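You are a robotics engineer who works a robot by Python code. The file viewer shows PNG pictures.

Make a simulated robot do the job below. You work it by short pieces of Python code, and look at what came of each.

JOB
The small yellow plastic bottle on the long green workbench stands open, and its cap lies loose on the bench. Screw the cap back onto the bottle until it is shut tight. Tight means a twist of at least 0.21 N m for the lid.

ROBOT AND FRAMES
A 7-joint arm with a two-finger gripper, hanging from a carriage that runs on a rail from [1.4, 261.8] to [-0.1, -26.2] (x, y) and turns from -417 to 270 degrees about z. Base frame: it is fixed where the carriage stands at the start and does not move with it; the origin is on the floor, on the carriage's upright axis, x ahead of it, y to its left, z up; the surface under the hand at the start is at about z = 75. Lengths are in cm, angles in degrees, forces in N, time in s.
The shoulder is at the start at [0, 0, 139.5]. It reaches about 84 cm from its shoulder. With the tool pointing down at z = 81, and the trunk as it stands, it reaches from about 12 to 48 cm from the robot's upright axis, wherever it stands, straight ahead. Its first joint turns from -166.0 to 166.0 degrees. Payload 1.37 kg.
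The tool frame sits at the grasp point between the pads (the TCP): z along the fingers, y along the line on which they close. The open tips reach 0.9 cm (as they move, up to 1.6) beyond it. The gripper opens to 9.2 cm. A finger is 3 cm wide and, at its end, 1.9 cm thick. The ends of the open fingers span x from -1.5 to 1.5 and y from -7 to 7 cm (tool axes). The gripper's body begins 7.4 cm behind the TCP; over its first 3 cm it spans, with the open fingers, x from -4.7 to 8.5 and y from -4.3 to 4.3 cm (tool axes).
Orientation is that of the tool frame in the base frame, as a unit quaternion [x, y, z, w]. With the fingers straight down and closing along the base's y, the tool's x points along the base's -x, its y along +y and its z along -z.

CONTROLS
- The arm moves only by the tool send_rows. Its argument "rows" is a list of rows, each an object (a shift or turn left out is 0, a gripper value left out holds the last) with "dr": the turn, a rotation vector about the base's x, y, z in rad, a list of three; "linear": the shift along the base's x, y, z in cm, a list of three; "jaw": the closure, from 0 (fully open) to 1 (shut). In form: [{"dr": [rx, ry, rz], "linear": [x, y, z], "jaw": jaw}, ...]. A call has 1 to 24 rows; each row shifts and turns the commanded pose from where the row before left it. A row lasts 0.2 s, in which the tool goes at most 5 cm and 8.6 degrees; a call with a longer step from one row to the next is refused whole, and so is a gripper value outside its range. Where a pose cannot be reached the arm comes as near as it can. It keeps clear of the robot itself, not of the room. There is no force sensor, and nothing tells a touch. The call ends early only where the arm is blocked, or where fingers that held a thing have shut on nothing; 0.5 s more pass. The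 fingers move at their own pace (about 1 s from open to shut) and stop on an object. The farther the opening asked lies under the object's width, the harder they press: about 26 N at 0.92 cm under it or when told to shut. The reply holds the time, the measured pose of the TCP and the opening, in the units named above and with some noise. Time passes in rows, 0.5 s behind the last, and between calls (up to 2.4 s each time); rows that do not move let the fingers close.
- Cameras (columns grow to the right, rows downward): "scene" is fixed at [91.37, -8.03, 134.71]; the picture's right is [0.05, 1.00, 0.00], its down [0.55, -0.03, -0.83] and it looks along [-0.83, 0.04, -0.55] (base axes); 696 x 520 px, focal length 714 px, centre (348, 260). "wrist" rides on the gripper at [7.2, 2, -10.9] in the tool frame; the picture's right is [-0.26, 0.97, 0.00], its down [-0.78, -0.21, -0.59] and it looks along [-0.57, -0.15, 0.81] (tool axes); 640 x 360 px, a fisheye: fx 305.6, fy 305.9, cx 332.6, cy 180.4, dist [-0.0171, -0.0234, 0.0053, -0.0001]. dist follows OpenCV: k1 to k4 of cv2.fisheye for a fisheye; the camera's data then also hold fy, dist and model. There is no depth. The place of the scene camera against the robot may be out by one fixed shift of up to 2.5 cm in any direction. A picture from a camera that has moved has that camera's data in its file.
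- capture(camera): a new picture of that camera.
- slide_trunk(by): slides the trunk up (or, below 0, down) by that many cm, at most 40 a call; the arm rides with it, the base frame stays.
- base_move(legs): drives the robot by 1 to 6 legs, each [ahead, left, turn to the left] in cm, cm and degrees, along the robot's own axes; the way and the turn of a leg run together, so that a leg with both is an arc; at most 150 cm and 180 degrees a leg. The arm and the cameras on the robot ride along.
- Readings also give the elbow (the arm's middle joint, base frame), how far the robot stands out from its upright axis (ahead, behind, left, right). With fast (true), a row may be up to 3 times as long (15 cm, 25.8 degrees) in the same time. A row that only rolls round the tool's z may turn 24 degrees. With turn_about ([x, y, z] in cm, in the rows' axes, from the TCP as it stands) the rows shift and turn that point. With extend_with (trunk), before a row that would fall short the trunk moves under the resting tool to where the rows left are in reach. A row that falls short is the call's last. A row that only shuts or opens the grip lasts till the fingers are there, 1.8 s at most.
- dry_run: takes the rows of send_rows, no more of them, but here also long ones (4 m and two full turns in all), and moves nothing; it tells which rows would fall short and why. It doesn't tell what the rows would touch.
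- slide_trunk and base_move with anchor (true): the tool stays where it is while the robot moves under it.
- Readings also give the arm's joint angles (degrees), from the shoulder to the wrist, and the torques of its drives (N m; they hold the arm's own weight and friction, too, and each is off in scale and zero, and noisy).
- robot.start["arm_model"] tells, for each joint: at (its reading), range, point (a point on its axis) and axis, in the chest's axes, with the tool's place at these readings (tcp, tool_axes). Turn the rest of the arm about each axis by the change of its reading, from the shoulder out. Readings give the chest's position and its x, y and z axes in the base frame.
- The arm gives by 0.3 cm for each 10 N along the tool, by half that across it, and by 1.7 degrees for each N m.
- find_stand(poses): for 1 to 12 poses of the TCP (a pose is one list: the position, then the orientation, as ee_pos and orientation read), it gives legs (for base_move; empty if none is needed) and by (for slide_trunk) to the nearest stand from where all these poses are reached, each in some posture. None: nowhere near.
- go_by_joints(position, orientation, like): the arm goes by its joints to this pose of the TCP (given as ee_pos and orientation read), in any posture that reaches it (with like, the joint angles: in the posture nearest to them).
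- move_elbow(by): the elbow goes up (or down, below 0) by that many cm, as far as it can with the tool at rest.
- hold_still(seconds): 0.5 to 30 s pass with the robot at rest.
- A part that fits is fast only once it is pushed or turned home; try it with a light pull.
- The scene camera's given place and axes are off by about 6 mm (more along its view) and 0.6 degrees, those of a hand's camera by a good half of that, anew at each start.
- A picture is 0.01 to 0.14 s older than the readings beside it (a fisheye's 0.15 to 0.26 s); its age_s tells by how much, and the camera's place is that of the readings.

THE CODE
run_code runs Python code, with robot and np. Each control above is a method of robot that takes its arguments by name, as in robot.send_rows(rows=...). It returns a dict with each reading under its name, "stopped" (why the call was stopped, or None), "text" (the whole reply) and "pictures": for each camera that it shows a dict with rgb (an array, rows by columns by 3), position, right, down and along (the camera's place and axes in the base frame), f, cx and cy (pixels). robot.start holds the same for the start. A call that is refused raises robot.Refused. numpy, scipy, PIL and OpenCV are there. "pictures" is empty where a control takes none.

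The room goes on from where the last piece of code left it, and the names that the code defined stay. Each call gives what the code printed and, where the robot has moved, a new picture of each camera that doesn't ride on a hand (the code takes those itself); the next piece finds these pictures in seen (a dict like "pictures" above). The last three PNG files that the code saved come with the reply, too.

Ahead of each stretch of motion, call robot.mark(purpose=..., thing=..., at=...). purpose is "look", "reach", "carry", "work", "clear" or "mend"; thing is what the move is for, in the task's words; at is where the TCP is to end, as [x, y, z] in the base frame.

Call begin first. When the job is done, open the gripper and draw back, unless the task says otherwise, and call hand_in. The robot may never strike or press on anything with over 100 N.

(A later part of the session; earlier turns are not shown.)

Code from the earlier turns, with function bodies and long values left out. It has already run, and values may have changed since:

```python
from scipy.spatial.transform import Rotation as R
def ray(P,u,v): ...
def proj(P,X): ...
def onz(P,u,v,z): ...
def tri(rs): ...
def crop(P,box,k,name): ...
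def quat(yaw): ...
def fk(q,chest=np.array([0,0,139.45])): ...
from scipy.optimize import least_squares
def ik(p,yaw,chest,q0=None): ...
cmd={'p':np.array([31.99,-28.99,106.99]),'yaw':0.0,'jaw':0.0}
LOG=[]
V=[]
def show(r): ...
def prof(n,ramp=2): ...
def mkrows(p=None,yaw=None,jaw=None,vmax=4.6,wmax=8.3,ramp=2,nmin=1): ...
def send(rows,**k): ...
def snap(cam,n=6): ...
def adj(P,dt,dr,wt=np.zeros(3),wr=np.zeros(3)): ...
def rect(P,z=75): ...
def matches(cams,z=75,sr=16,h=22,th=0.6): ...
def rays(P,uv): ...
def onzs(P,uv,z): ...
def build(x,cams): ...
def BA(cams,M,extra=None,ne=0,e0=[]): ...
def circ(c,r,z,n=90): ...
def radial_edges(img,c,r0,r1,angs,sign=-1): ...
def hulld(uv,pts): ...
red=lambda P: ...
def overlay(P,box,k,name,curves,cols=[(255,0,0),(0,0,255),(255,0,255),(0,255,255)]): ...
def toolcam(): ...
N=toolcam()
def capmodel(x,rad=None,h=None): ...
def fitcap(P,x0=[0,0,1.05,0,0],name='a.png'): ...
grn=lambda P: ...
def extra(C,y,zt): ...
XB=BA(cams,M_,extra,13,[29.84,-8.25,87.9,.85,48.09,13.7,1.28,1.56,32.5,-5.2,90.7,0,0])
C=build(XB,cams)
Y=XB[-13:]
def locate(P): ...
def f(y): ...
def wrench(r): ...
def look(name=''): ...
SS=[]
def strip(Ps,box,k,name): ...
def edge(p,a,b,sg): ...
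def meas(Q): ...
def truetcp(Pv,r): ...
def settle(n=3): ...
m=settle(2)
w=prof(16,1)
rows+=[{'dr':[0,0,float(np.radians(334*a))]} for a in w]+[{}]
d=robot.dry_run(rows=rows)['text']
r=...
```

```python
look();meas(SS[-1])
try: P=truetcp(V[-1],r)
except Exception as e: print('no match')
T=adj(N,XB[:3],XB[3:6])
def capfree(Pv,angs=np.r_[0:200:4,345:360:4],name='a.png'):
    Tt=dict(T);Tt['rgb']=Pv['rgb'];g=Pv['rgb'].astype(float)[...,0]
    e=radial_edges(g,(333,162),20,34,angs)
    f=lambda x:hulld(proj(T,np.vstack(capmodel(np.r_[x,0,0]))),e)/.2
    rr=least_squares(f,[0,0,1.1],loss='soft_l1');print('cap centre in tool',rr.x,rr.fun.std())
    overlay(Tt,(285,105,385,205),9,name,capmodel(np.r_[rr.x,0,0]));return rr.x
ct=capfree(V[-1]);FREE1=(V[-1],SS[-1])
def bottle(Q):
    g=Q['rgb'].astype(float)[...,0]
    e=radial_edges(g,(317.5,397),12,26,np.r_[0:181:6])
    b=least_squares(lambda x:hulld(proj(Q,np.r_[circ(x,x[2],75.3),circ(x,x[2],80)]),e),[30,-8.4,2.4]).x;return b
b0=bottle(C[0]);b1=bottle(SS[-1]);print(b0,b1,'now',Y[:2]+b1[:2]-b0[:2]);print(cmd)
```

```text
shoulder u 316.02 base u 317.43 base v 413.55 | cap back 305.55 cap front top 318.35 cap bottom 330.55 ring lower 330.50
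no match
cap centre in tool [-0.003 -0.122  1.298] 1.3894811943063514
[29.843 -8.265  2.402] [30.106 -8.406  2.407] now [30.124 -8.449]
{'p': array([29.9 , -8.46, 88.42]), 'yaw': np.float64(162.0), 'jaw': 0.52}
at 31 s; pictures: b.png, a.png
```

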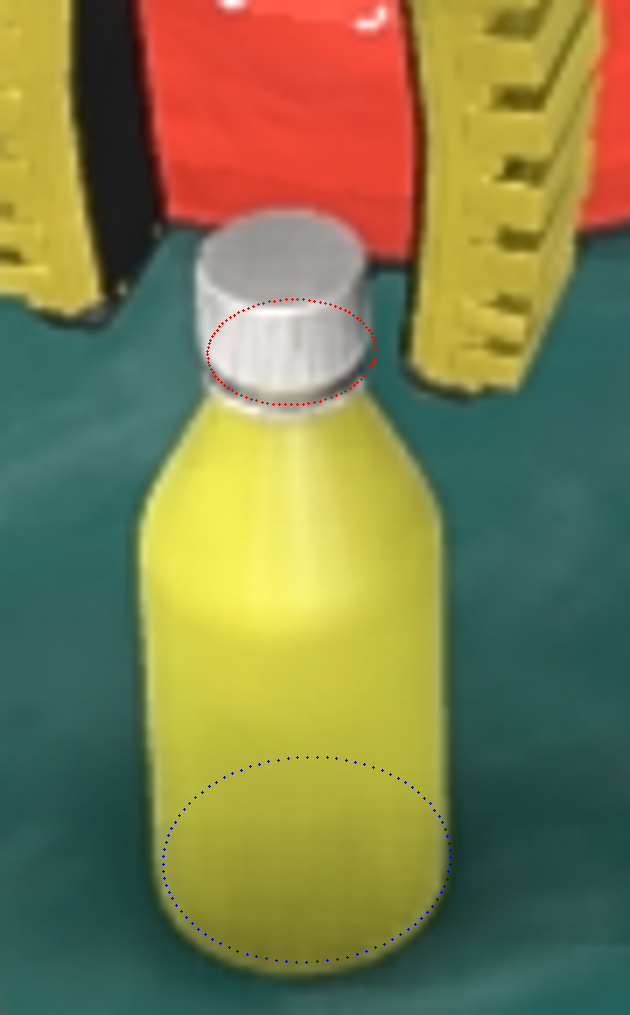

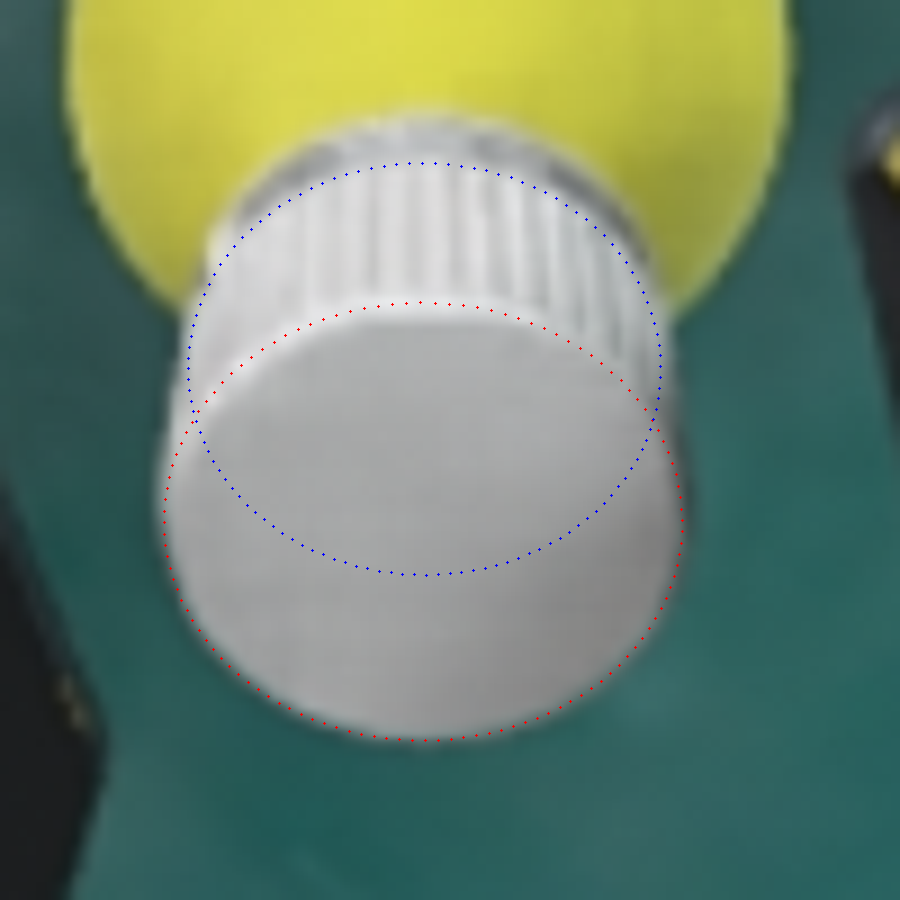

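```python
robot.mark(purpose='work',thing='cap',at=[29.97,-8.46,87.6])
rows=[{'linear':[0.08,0,-0.04],'jaw':0.62},{'jaw':1.0}]
w=prof(16,1);dz=np.r_[[-0.12]*5,[-0.2/11]*11]
rows+=[{'linear':[0,0,float(z)],'dr':[0,0,float(np.radians(-125*a))]} for a,z in zip(w,dz)]
r=send(rows);wrench(r);look();m=settle(2);look();meas(SS[-1]);truetcp(V[-1],m)
strip([SS[3],FREE1[1],SS[-1]],(298,290,336,345),12,'c.png');print(cmd)
```

```text
t 35.0 pos [30.46, -8.73, 88.38] ypr [37.45 -0.29 -0.58] gap 1.9 stop None
   q [4.6, -29.2, 51.5, 67.9, -0.1, -89.6, -42.1] tau [0.33, 0.24, 3.78, 3.11, 0.12, -0.13, 0.02] elbow [1.73, -0.26, 114.06] chest [0.01, 0.06, 140.78]
force by hand [ -0.2   0.7 -14. ] dtau [ 0.51 -4.57 -6.13 -3.83  1.1  -0.07  0.2 ]
t 35.5 pos [30.46, -8.73, 88.38] ypr [37.2  -0.36 -0.36] gap 1.9 stop None
   q [4.6, -29.2, 51.5, 67.9, -0.1, -89.6, -41.8] tau [0.03, 0.49, 3.87, 2.92, 0.07, -0.25, -0.11] elbow [1.73, -0.26, 114.06] chest [0.01, 0.07, 140.78]
t 36.0 pos [30.46, -8.73, 88.38] ypr [37.09 -0.43 -0.51] gap 1.9 stop None
   q [4.6, -29.2, 51.5, 67.9, -0.1, -89.6, -41.8] tau [-0.75, -0.12, 3.83, 2.8, 0.07, -0.17, -0.07] elbow [1.73, -0.26, 114.06] chest [0.01, 0.07, 140.78]
force by hand [ -0.5   0.9 -14. ] dtau [-0.18 -4.62 -6.06 -4.08  1.05 -0.15  0.09]
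shoulder u 314.93 base u 315.77 base v 416.60 | cap back 308.40 cap front top 306.50 cap bottom 333.00 ring lower 333.00
seen tcp [30.473 -8.552 88.386] [37.215 -0.412 -0.466] read [30.46 -8.73 88.38]
{'p': array([29.98, -8.46, 87.58]), 'yaw': np.float64(37.000000000000014), 'jaw': 1.0}
at 36 s; pictures: scene, a.png, b.png, c.png
```

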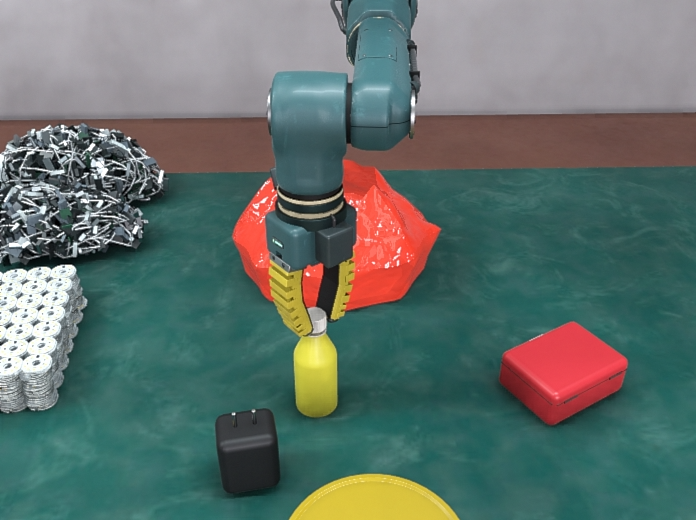

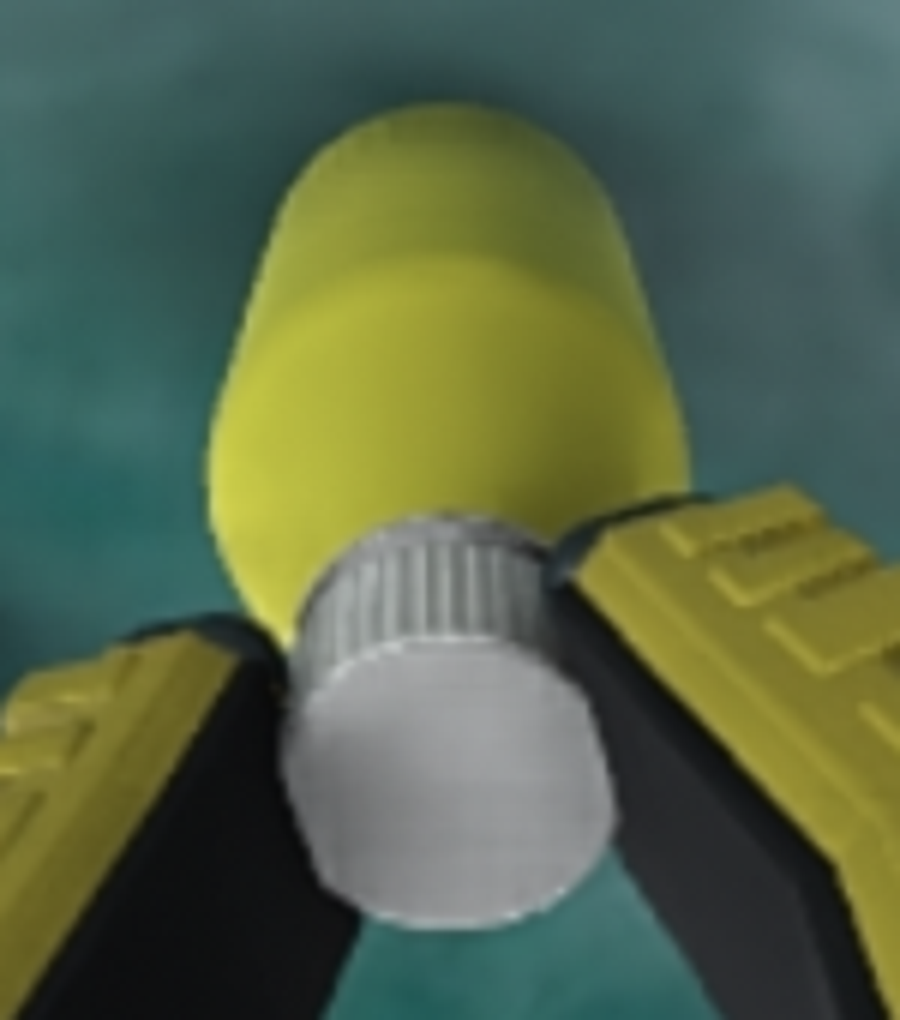

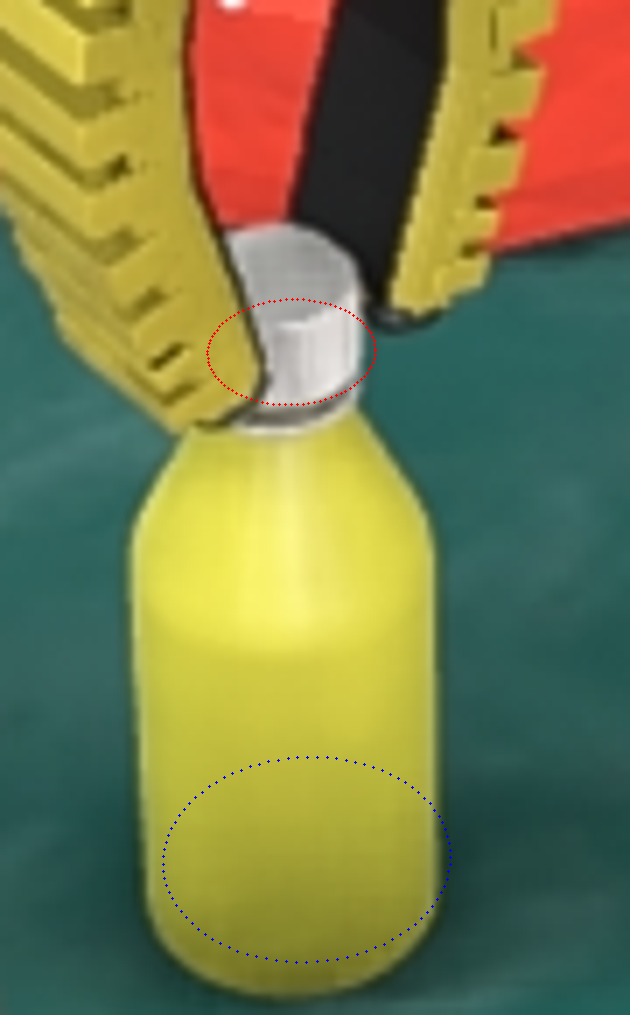

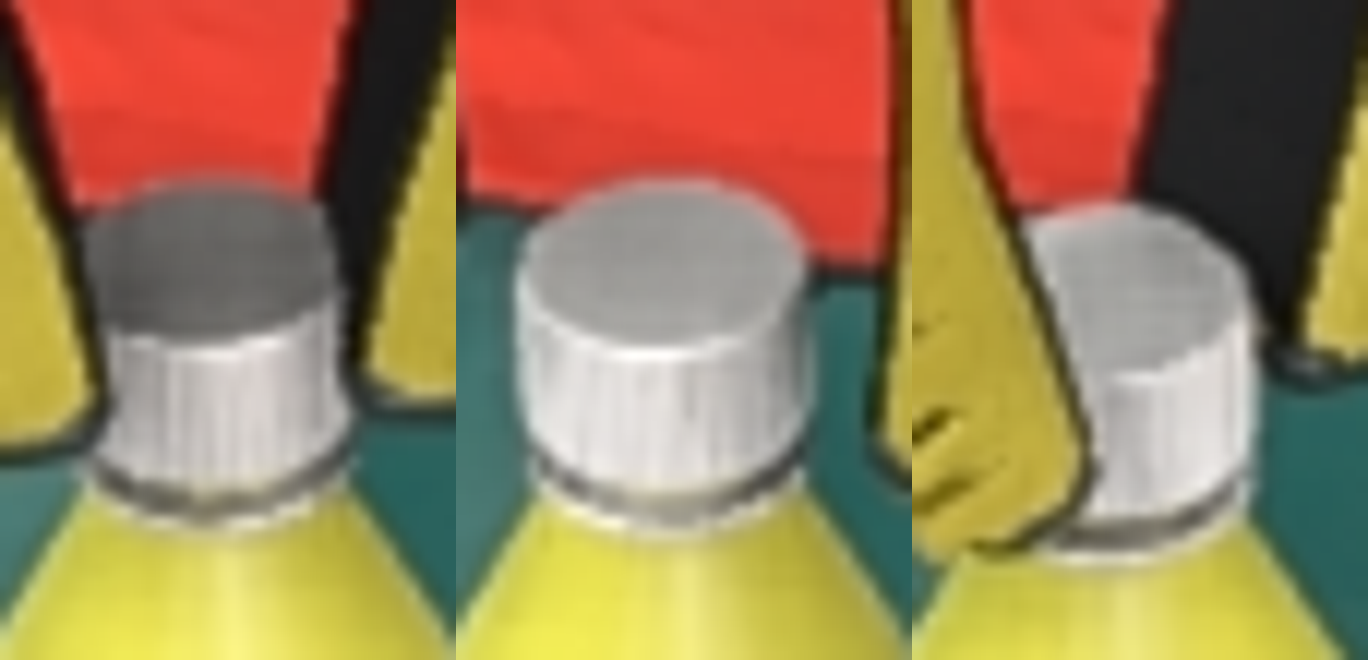

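```python
def twist(dz,ang,n,npress=3):
    w=np.array([0.5]+[1.0]*(n-2)+[0.5]);w/=w.sum()
    rows=[]
    for i,a in enumerate(w):
        z=dz/npress if i<npress else 0
        rows.append({'linear':[0.6*z,-0.2*z,z],'dr':[0,0,float(np.radians(-ang*a))]})
    r=send(rows);wrench(r);print('lag',((R.from_quat(r['orientation'])*R.from_quat(quat(cmd['yaw'])).inv()).as_rotvec(degrees=True)),cmd);return r
robot.mark(purpose='work',thing='cap',at=[30.4,-8.6,88.2])
r=twist(-0.5,45,8);look();meas(SS[-1]);crop(V[-1],(0,0,640,360),2,'w.png');crop(SS[-1],(255,240,375,425),5,'b.png');print(bottle(SS[-1]))
```

```text
t 38.0 pos [30.25, -8.55, 88.21] ypr [-7.68 -0.46 -0.08] gap 2.35 stop None
   q [4.5, -29.1, 51.0, 68.0, -0.1, -89.4, 3.1] tau [-0.28, -0.93, 1.21, 1.15, 0.63, 0.08, 0.06] elbow [1.36, -0.12, 113.98] chest [0.01, 0.06, 140.78]
force by hand [  0.9   1.1 -21.3] dtau [-0.1  -5.74 -8.7  -5.79  1.61  0.14  0.24]
lag [-0.146 -0.449  0.319] {'p': array([29.68, -8.36, 87.08]), 'yaw': np.float64(-7.999999999999979), 'jaw': 1.0}
shoulder u 315.38 base u 316.45 base v 415.20 | cap back 306.65 cap front top 320.30 cap bottom 332.50 ring lower 332.45
[30.324 -8.503  2.419]
at 38 s; pictures: scene, a.png, w.png, b.png
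```

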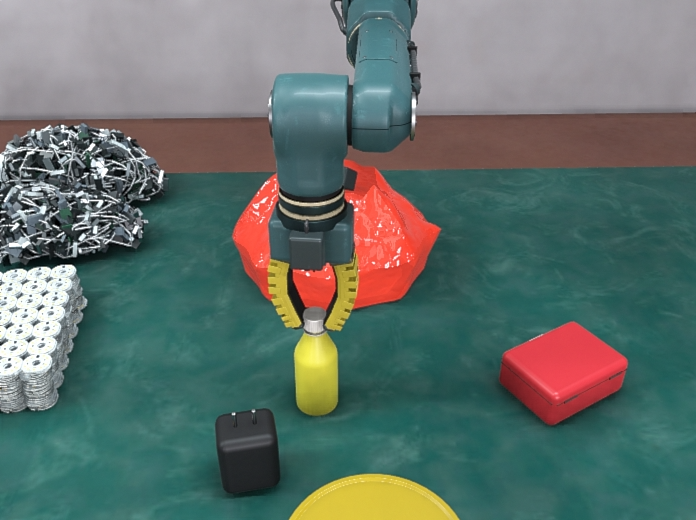

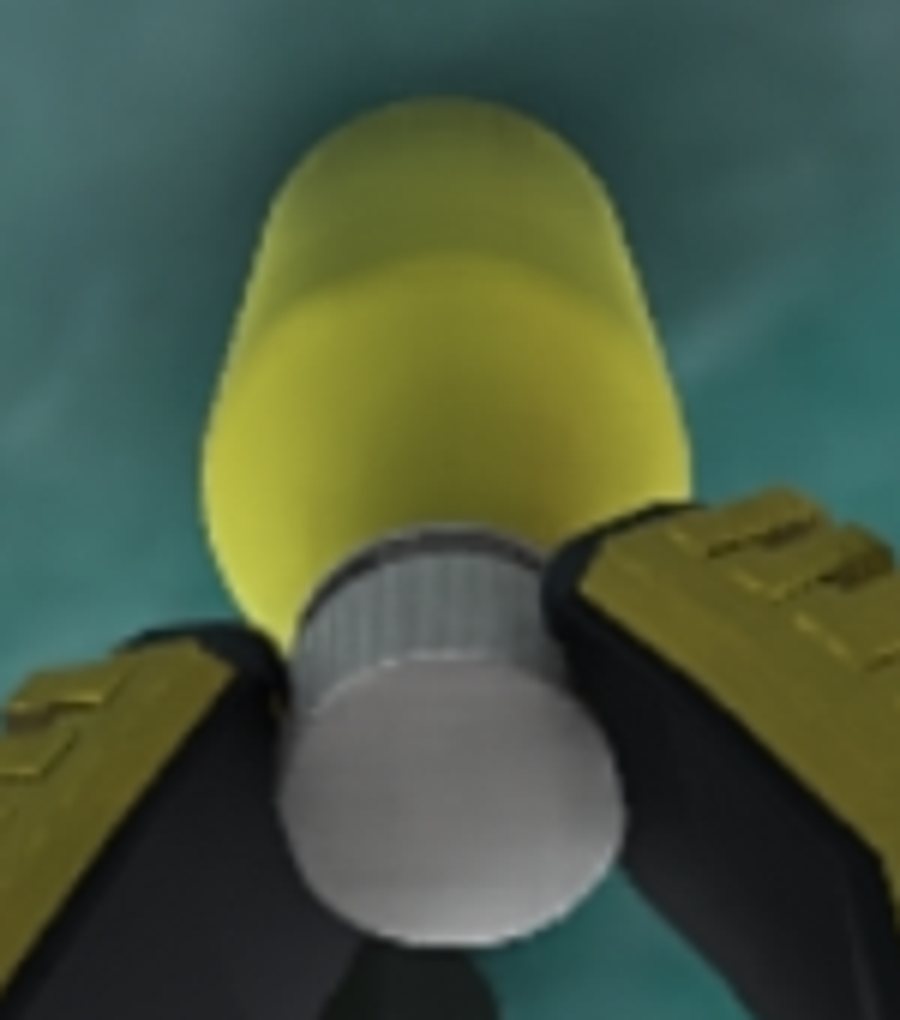

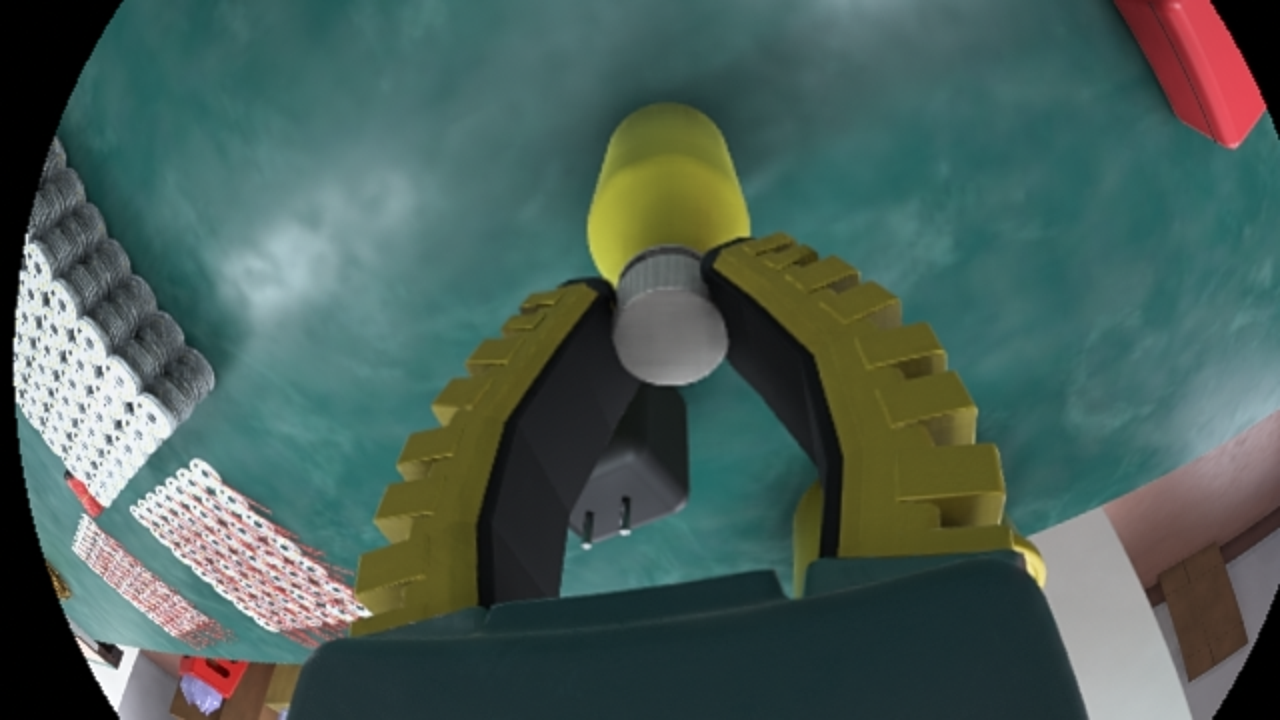

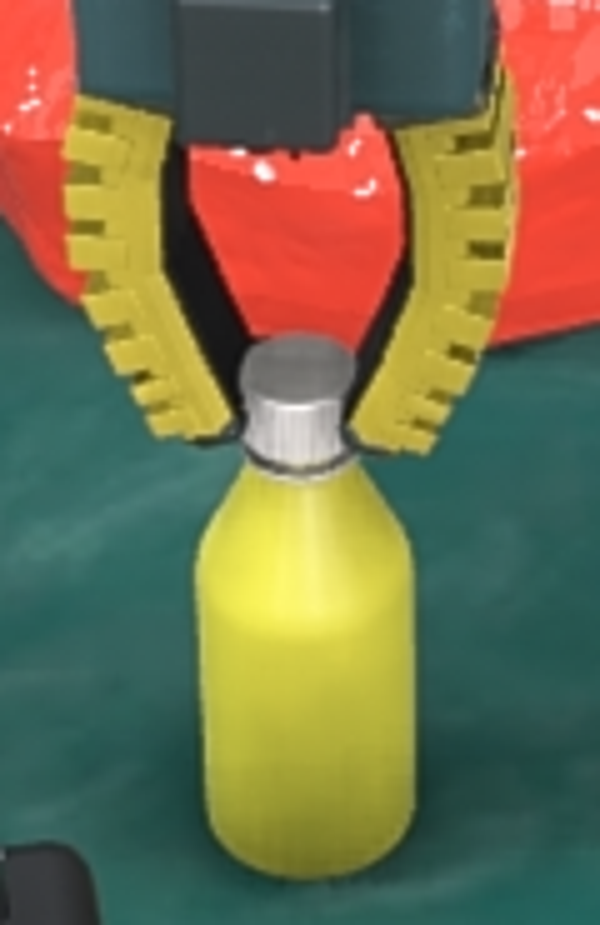

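```python
r=twist(-0.7,40,8);look();meas(SS[-1]);crop(V[-1],(0,0,640,360),2,'w.png');crop(SS[-1],(255,240,375,425),5,'b.png');print(bottle(SS[-1]))
```

```text
t 40.0 pos [29.79, -8.5, 87.63] ypr [-47.54  -0.68   0.17] gap 2.85 stop None
   q [4.2, -29.8, 50.3, 68.5, -0.3, -88.4, 43.3] tau [-0.07, -2.97, -0.53, -0.07, 0.87, -0.02, 0.13] elbow [0.78, -0.02, 114.0] chest [0.03, 0.05, 140.78]
force by hand [  0.4   0.9 -25.5] dtau [  0.11  -7.78 -10.44  -7.01   1.85   0.04   0.31]
lag [-0.384 -0.582  0.459] {'p': array([29.26, -8.22, 86.38]), 'yaw': np.float64(-47.99999999999998), 'jaw': 1.0}
shoulder u 316.08 base u 317.05 base v 412.75 | cap back 300.35 cap front top 303.75 cap bottom 329.40 ring lower 333.65
[29.985 -8.425  2.404]
at 40 s; pictures: scene, a.png, w.png, b.png
```

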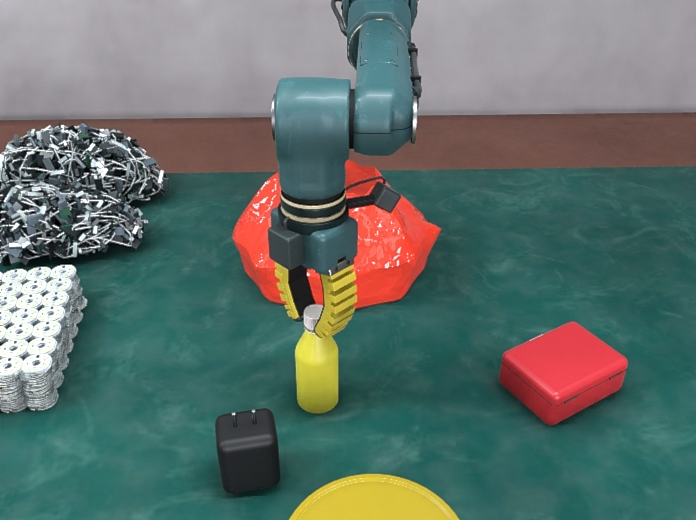

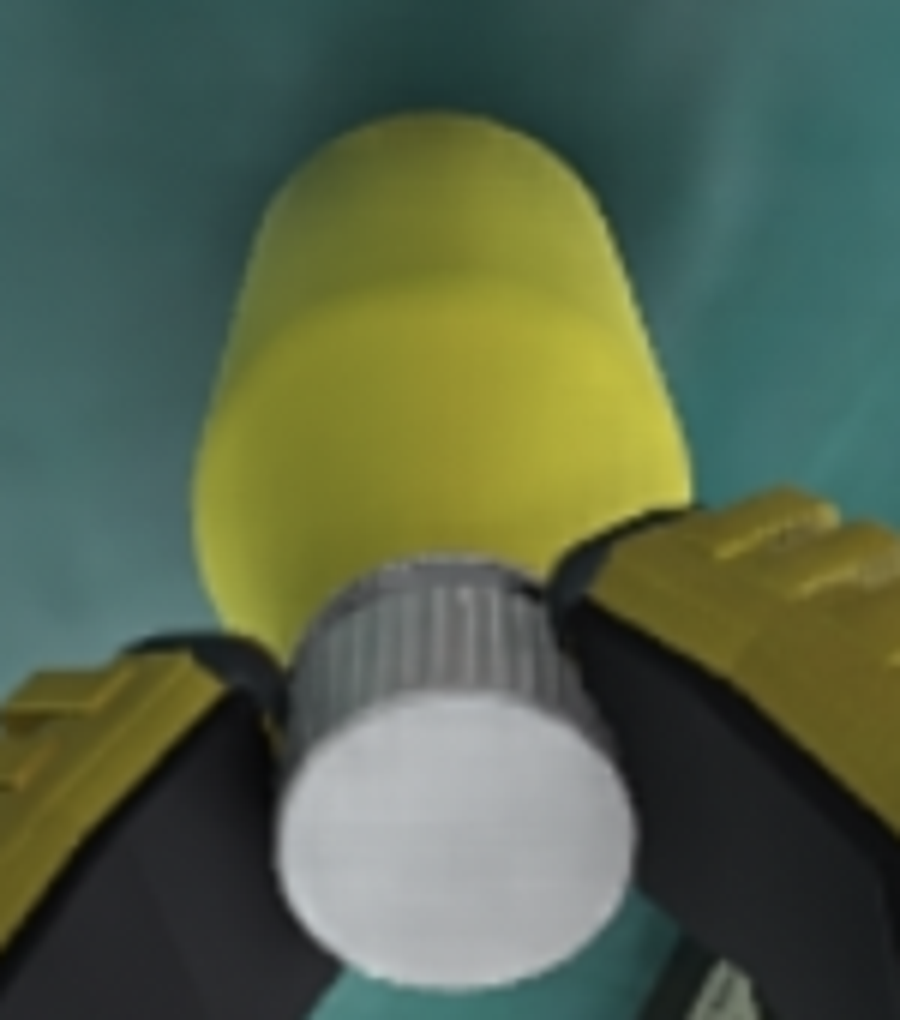

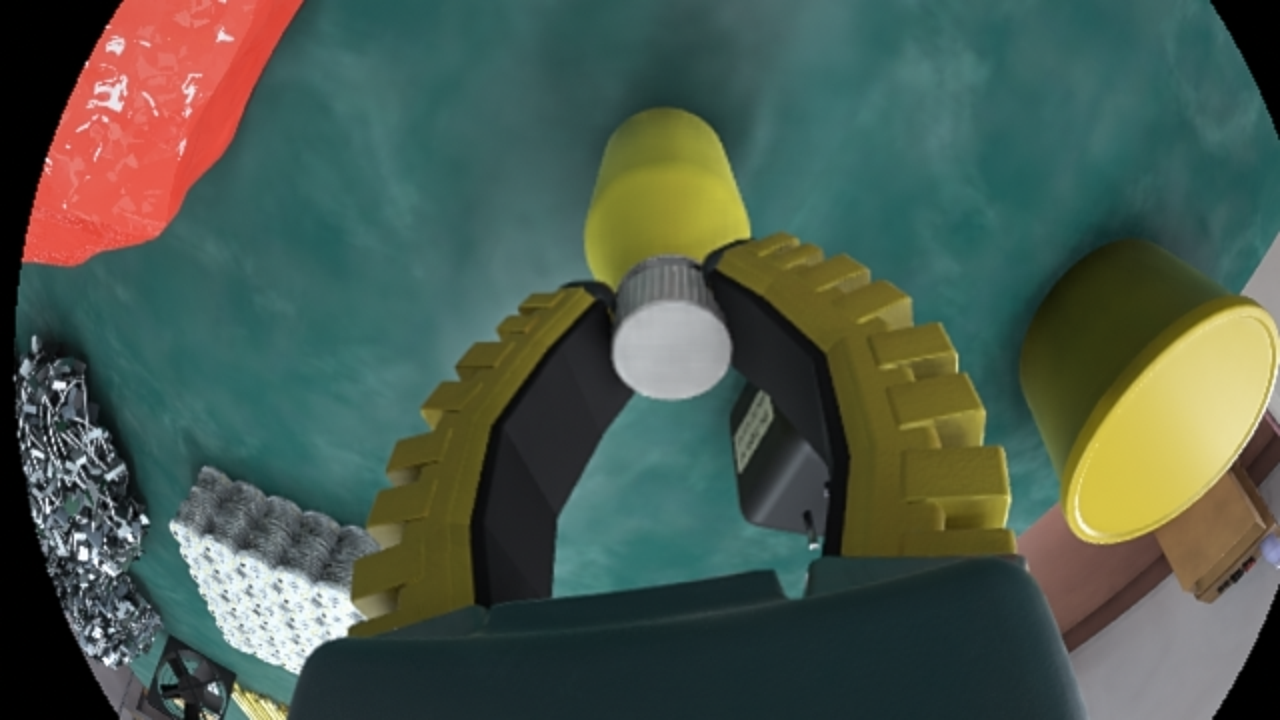

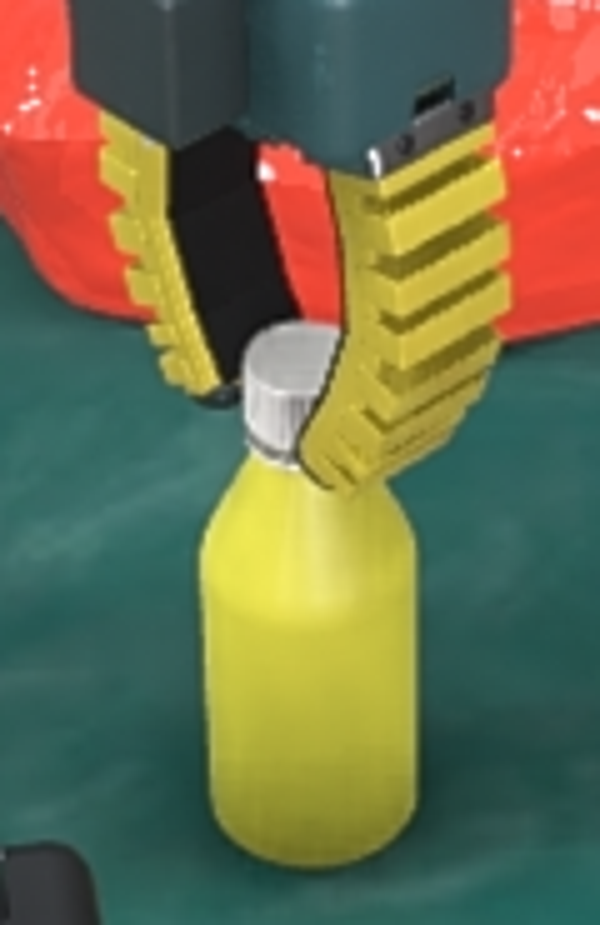

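```python
robot.mark(purpose='reach',thing='cap',at=[29.82,-8.48,88.95])
rows=mkrows([29.8,-8.47,88.0],vmax=0.5,ramp=1)+[{'jaw':0.58},{'linear':[0.01,0,0.3]},{'linear':[0.01,0,0.4]},{'linear':[0,0,0.25]}]
r=send(rows);wrench(r);look();meas(SS[-1]);ct=capfree(V[-1]);print(bottle(SS[-1]));truetcp(V[-1],r);FREE2=(V[-1],SS[-1])
strip([FREE1[1],SS[-1]],(298,295,336,345),16,'c.png')
```

```text
t 42.3 pos [29.69, -8.55, 88.99] ypr [-47.8   -0.2   -0.16] gap 3.95 stop None
   q [4.4, -30.5, 51.9, 69.9, -0.2, -91.3, 43.4] tau [-0.48, 4.14, 9.47, 7.33, -0.89, -0.21, -0.09] elbow [1.01, -0.36, 114.33] chest [-0.04, 0.08, 140.78]
force by hand [-0.7  0.8  1.1] dtau [-0.3  -0.67 -0.44  0.39  0.09 -0.15  0.09]
shoulder u 316.00 base u 317.27 base v 412.40 | cap back 304.70 cap front top 303.30 cap bottom 329.35 ring lower 332.95
cap centre in tool [-0.236 -0.023  1.722] 1.1702554671539984
[29.886 -8.41   2.407]
seen tcp [29.876 -8.381 88.781] [-47.692  -0.28   -0.067] read [29.69, -8.55, 88.99]
at 42 s; pictures: scene, b.png, a.png, c.png
```

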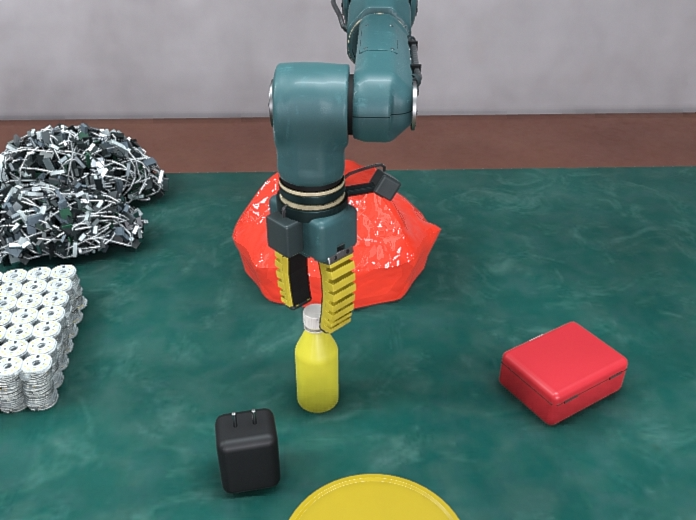

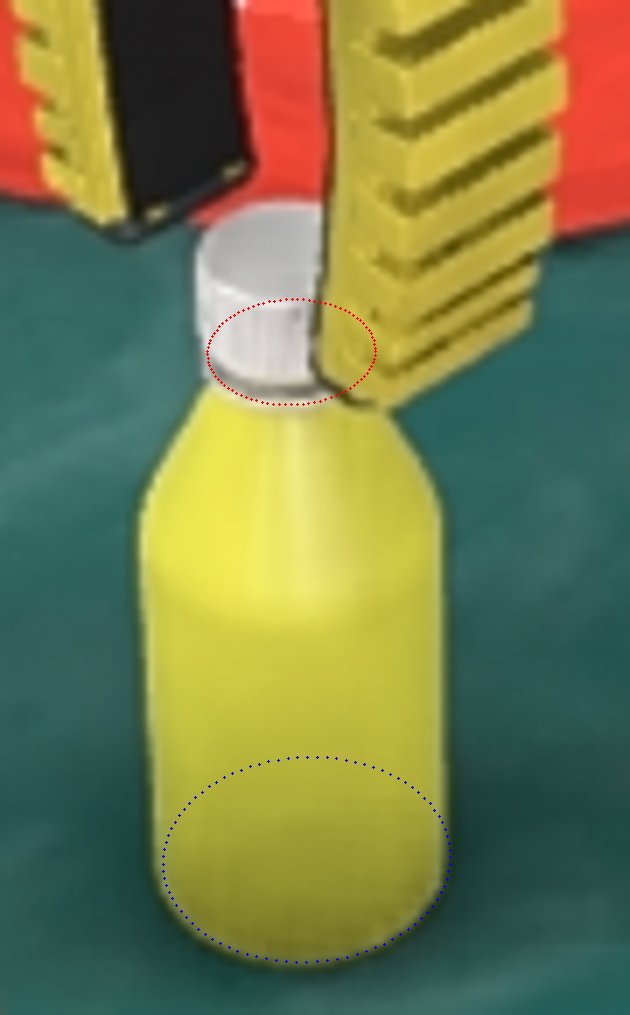

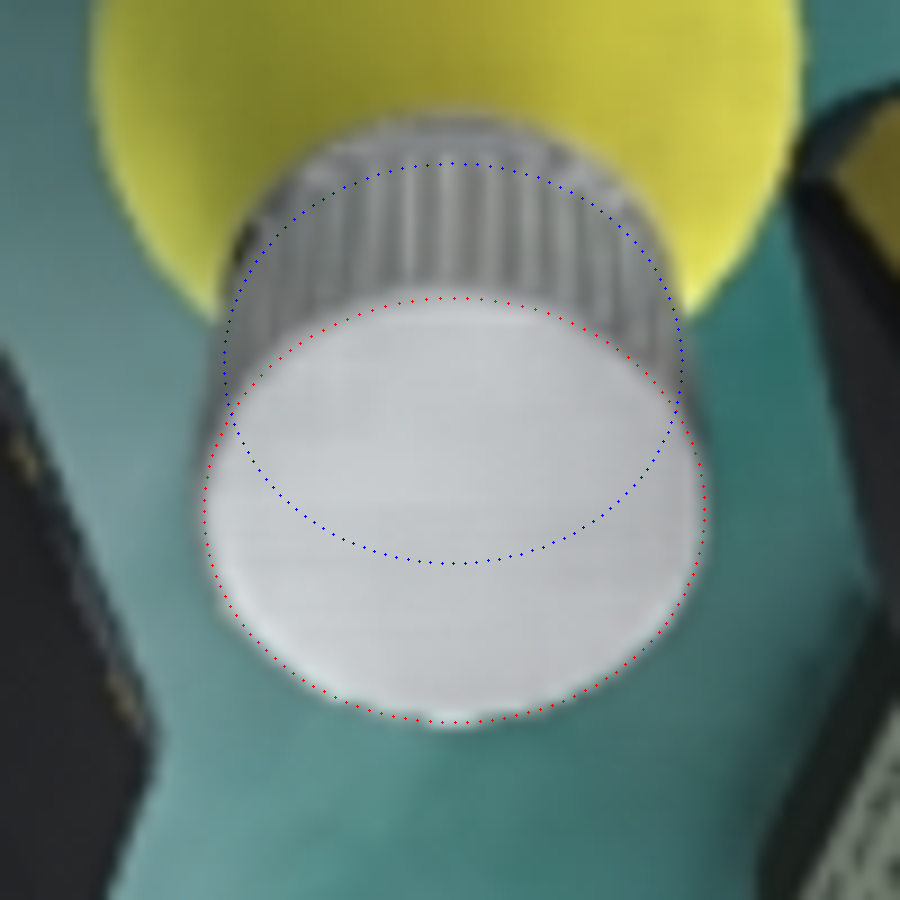

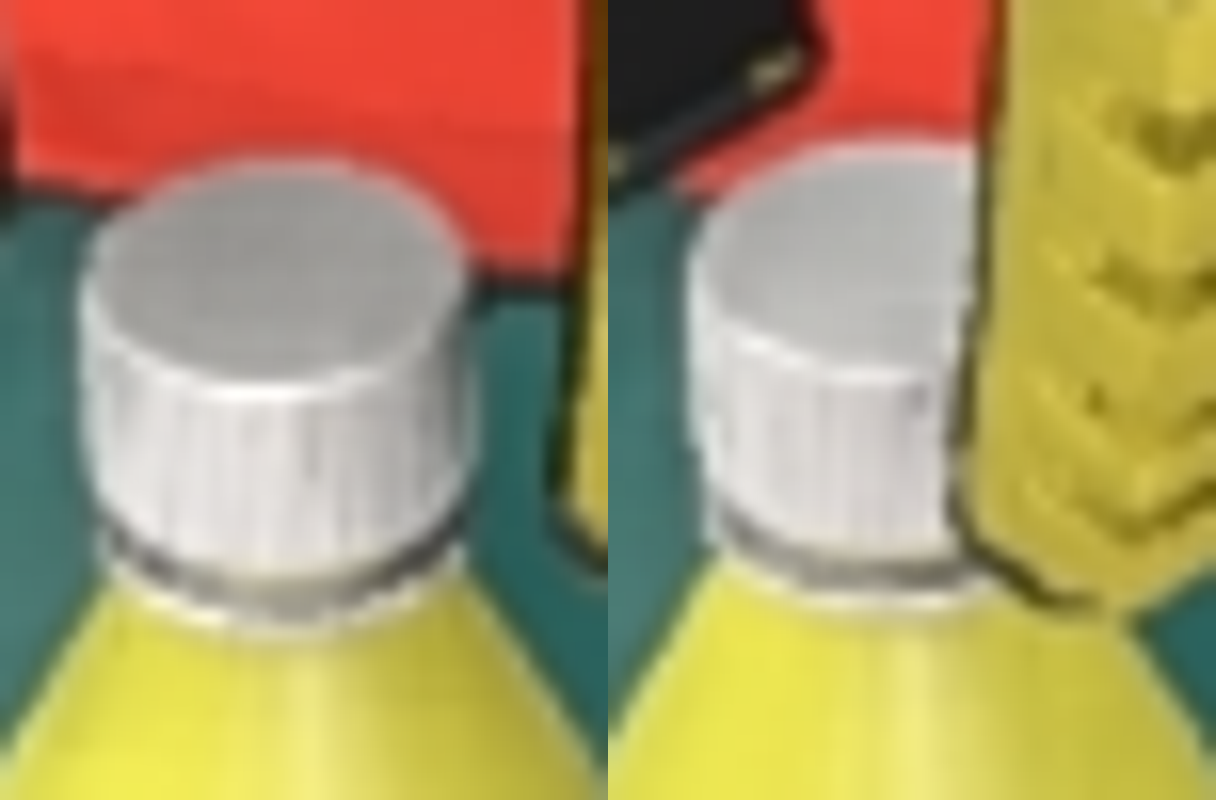

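```python
robot.mark(purpose='work',thing='cap',at=[29.85,-8.5,87.6])
dz=[-0.4,-0.6,-0.6,-0.55,-0.4,-0.2,-0.1,-0.05,-0.05]
fx=[0.25,0.4,0.2,0.1,0.05,0,0,0,0]
an=[0,2,4,5,6,6,6,6,4]
rows=[{'jaw':1.0}]+[{'linear':[-0.58*f_,0.22*f_,z],'dr':[0,0,float(np.radians(-a))]} for z,f_,a in zip(dz,fx,an)]
r=send(rows);wrench(r);print('lag',((R.from_quat(r['orientation'])*R.from_quat(quat(cmd['yaw'])).inv()).as_rotvec(degrees=True)),cmd)
look();meas(SS[-1]);crop(V[-1],(0,0,640,360),2,'w.png');crop(SS[-1],(255,240,375,425),5,'b.png');print(bottle(SS[-1]))
```

```text
t 45.1 pos [29.98, -8.26, 87.13] ypr [-86.44  -0.27   0.88] gap 2.72 stop None
   q [4.3, -29.5, 49.5, 68.4, -0.1, -87.4, 82.0] tau [0.0, -1.89, -0.13, -0.07, 0.5, -0.24, 0.06] elbow [1.1, -0.05, 113.8] chest [0.04, 0.07, 140.78]
force by hand [ -0.3  -0.  -24.1] dtau [  0.18  -6.7  -10.04  -7.01   1.48  -0.18   0.24]
lag [-0.22  -0.897  0.565] {'p': array([29.24, -8.25, 86.  ]), 'yaw': np.float64(-86.99999999999999), 'jaw': 1.0}
shoulder u 317.02 base u 318.40 base v 413.35 | cap back 295.65 cap front top 311.40 cap bottom 327.60 ring lower 334.45
[30.049 -8.286  2.405]
at 45 s; pictures: scene, a.png, w.png, b.png
```

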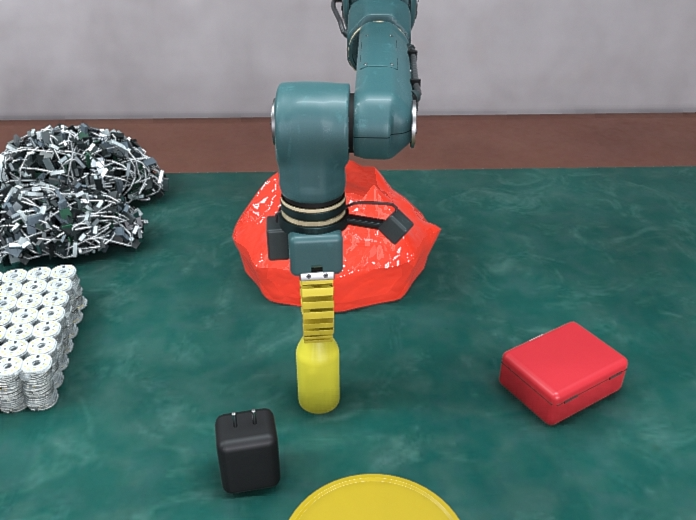

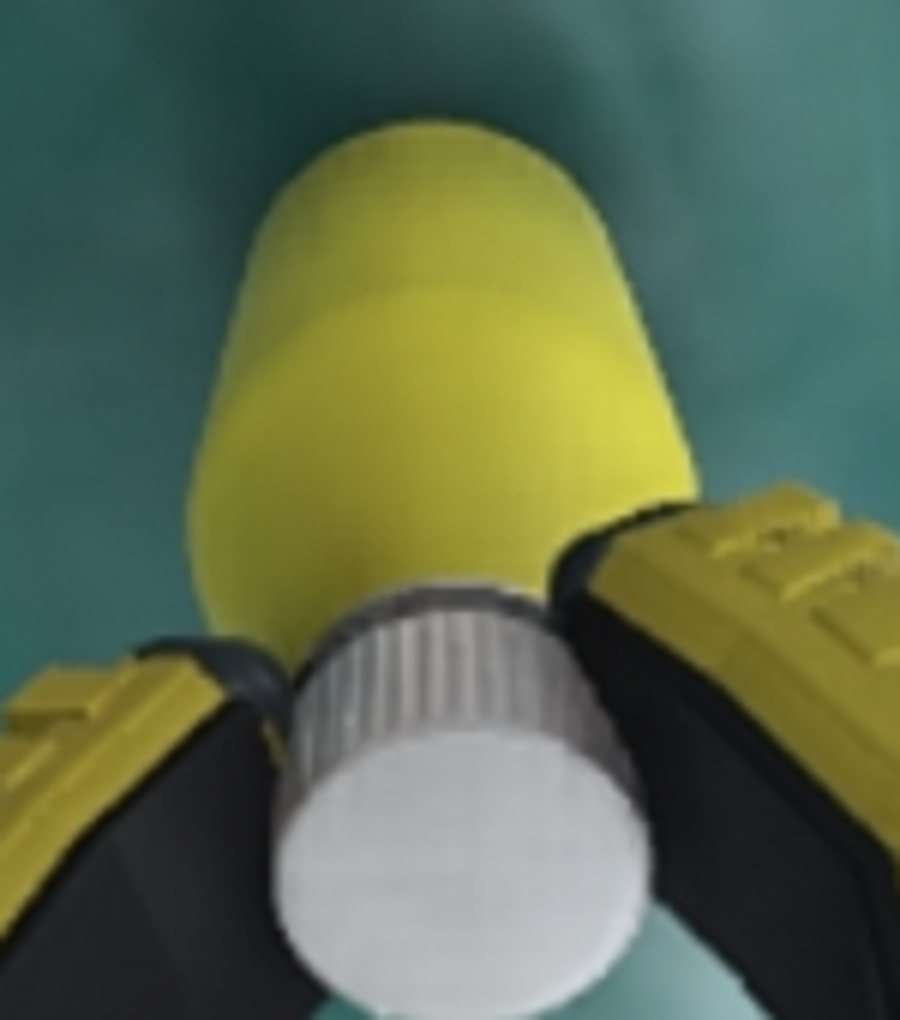

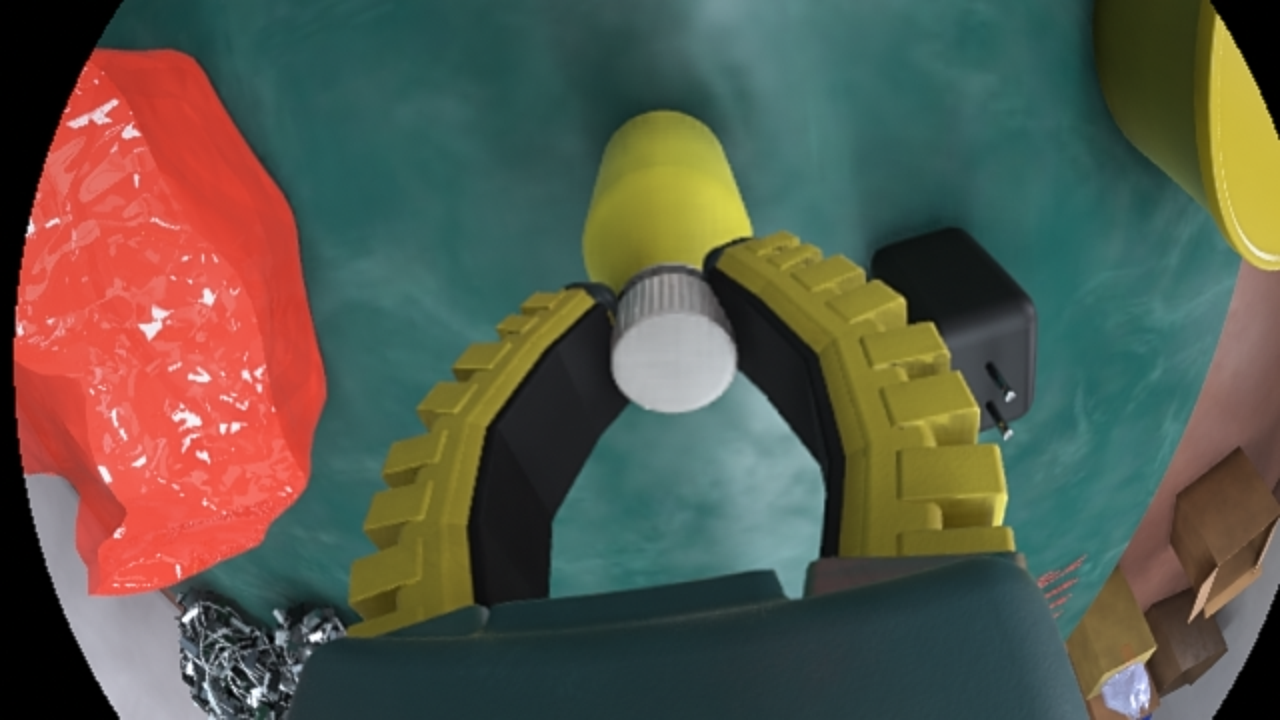

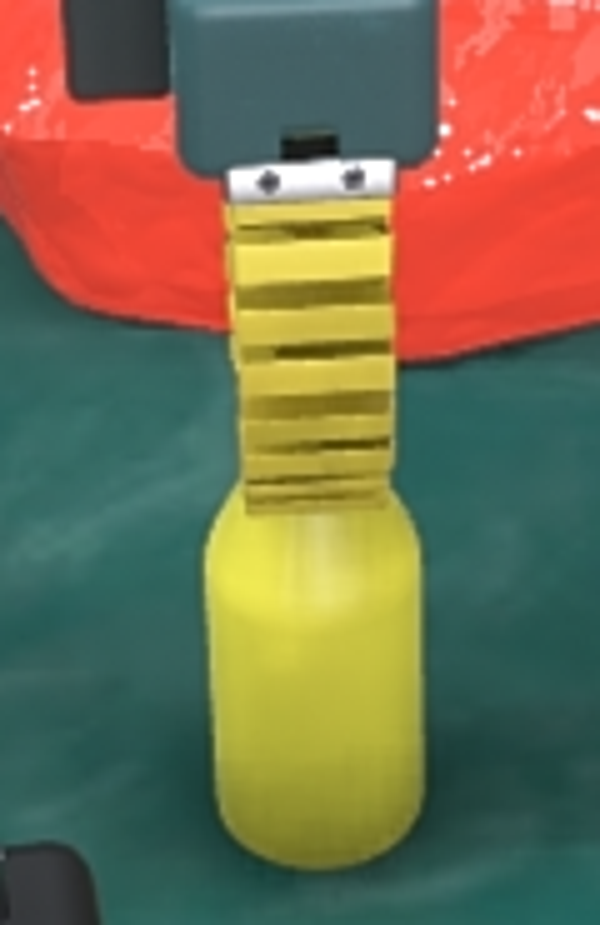

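```python
robot.mark(purpose='reach',thing='cap',at=[29.95,-8.4,90.1])
rows=mkrows([29.92,-8.38,87.55],vmax=0.5,ramp=1)+[{'jaw':0.56}]
rows+=[{'linear':[0,0,z],'dr':[0,0,float(np.radians(a))]} for z,a in[(0.6,4),(1.1,8),(0.85,8.5)]]+[{'dr':[0,0,float(np.radians(a))]} for a in(15,20,20,17,10,4.5)]+[{}]
r=send(rows);wrench(r);look();meas(SS[-1]);print(bottle(SS[-1]),cmd);FREE3=(V[-1],SS[-1])
strip([FREE1[1],FREE2[1],SS[-1]],(298,295,336,345),14,'c.png');crop(SS[-1],(265,260,370,345),10,'b.png')
try: truetcp(V[-1],r)
except Exception: print('no match')
```

```text
t 49.2 pos [29.81, -8.22, 90.11] ypr [20.15 -0.11 -0.02] gap 4.1 stop None
   q [4.4, -30.7, 52.3, 71.9, 0.0, -93.4, -24.5] tau [-0.49, 4.54, 10.14, 7.21, -0.89, -0.18, -0.16] elbow [0.99, 0.07, 114.31] chest [-0.04, 0.08, 140.78]
force by hand [-0.5  0.8  1.2] dtau [-0.31 -0.27  0.23  0.27  0.09 -0.12  0.02]
shoulder u 317.05 base u 318.38 base v 414.25 | cap back 305.70 cap front top 318.90 cap bottom 331.35 ring lower 331.25
[30.177 -8.279  2.423] {'p': array([29.92, -8.38, 90.1 ]), 'yaw': np.float64(20.000000000000014), 'jaw': 0.56}
seen tcp [29.962 -8.288 90.118] [20.058 -0.107  0.011] read [29.81, -8.22, 90.11]
at 49 s; pictures: scene, a.png, c.png, b.png
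```

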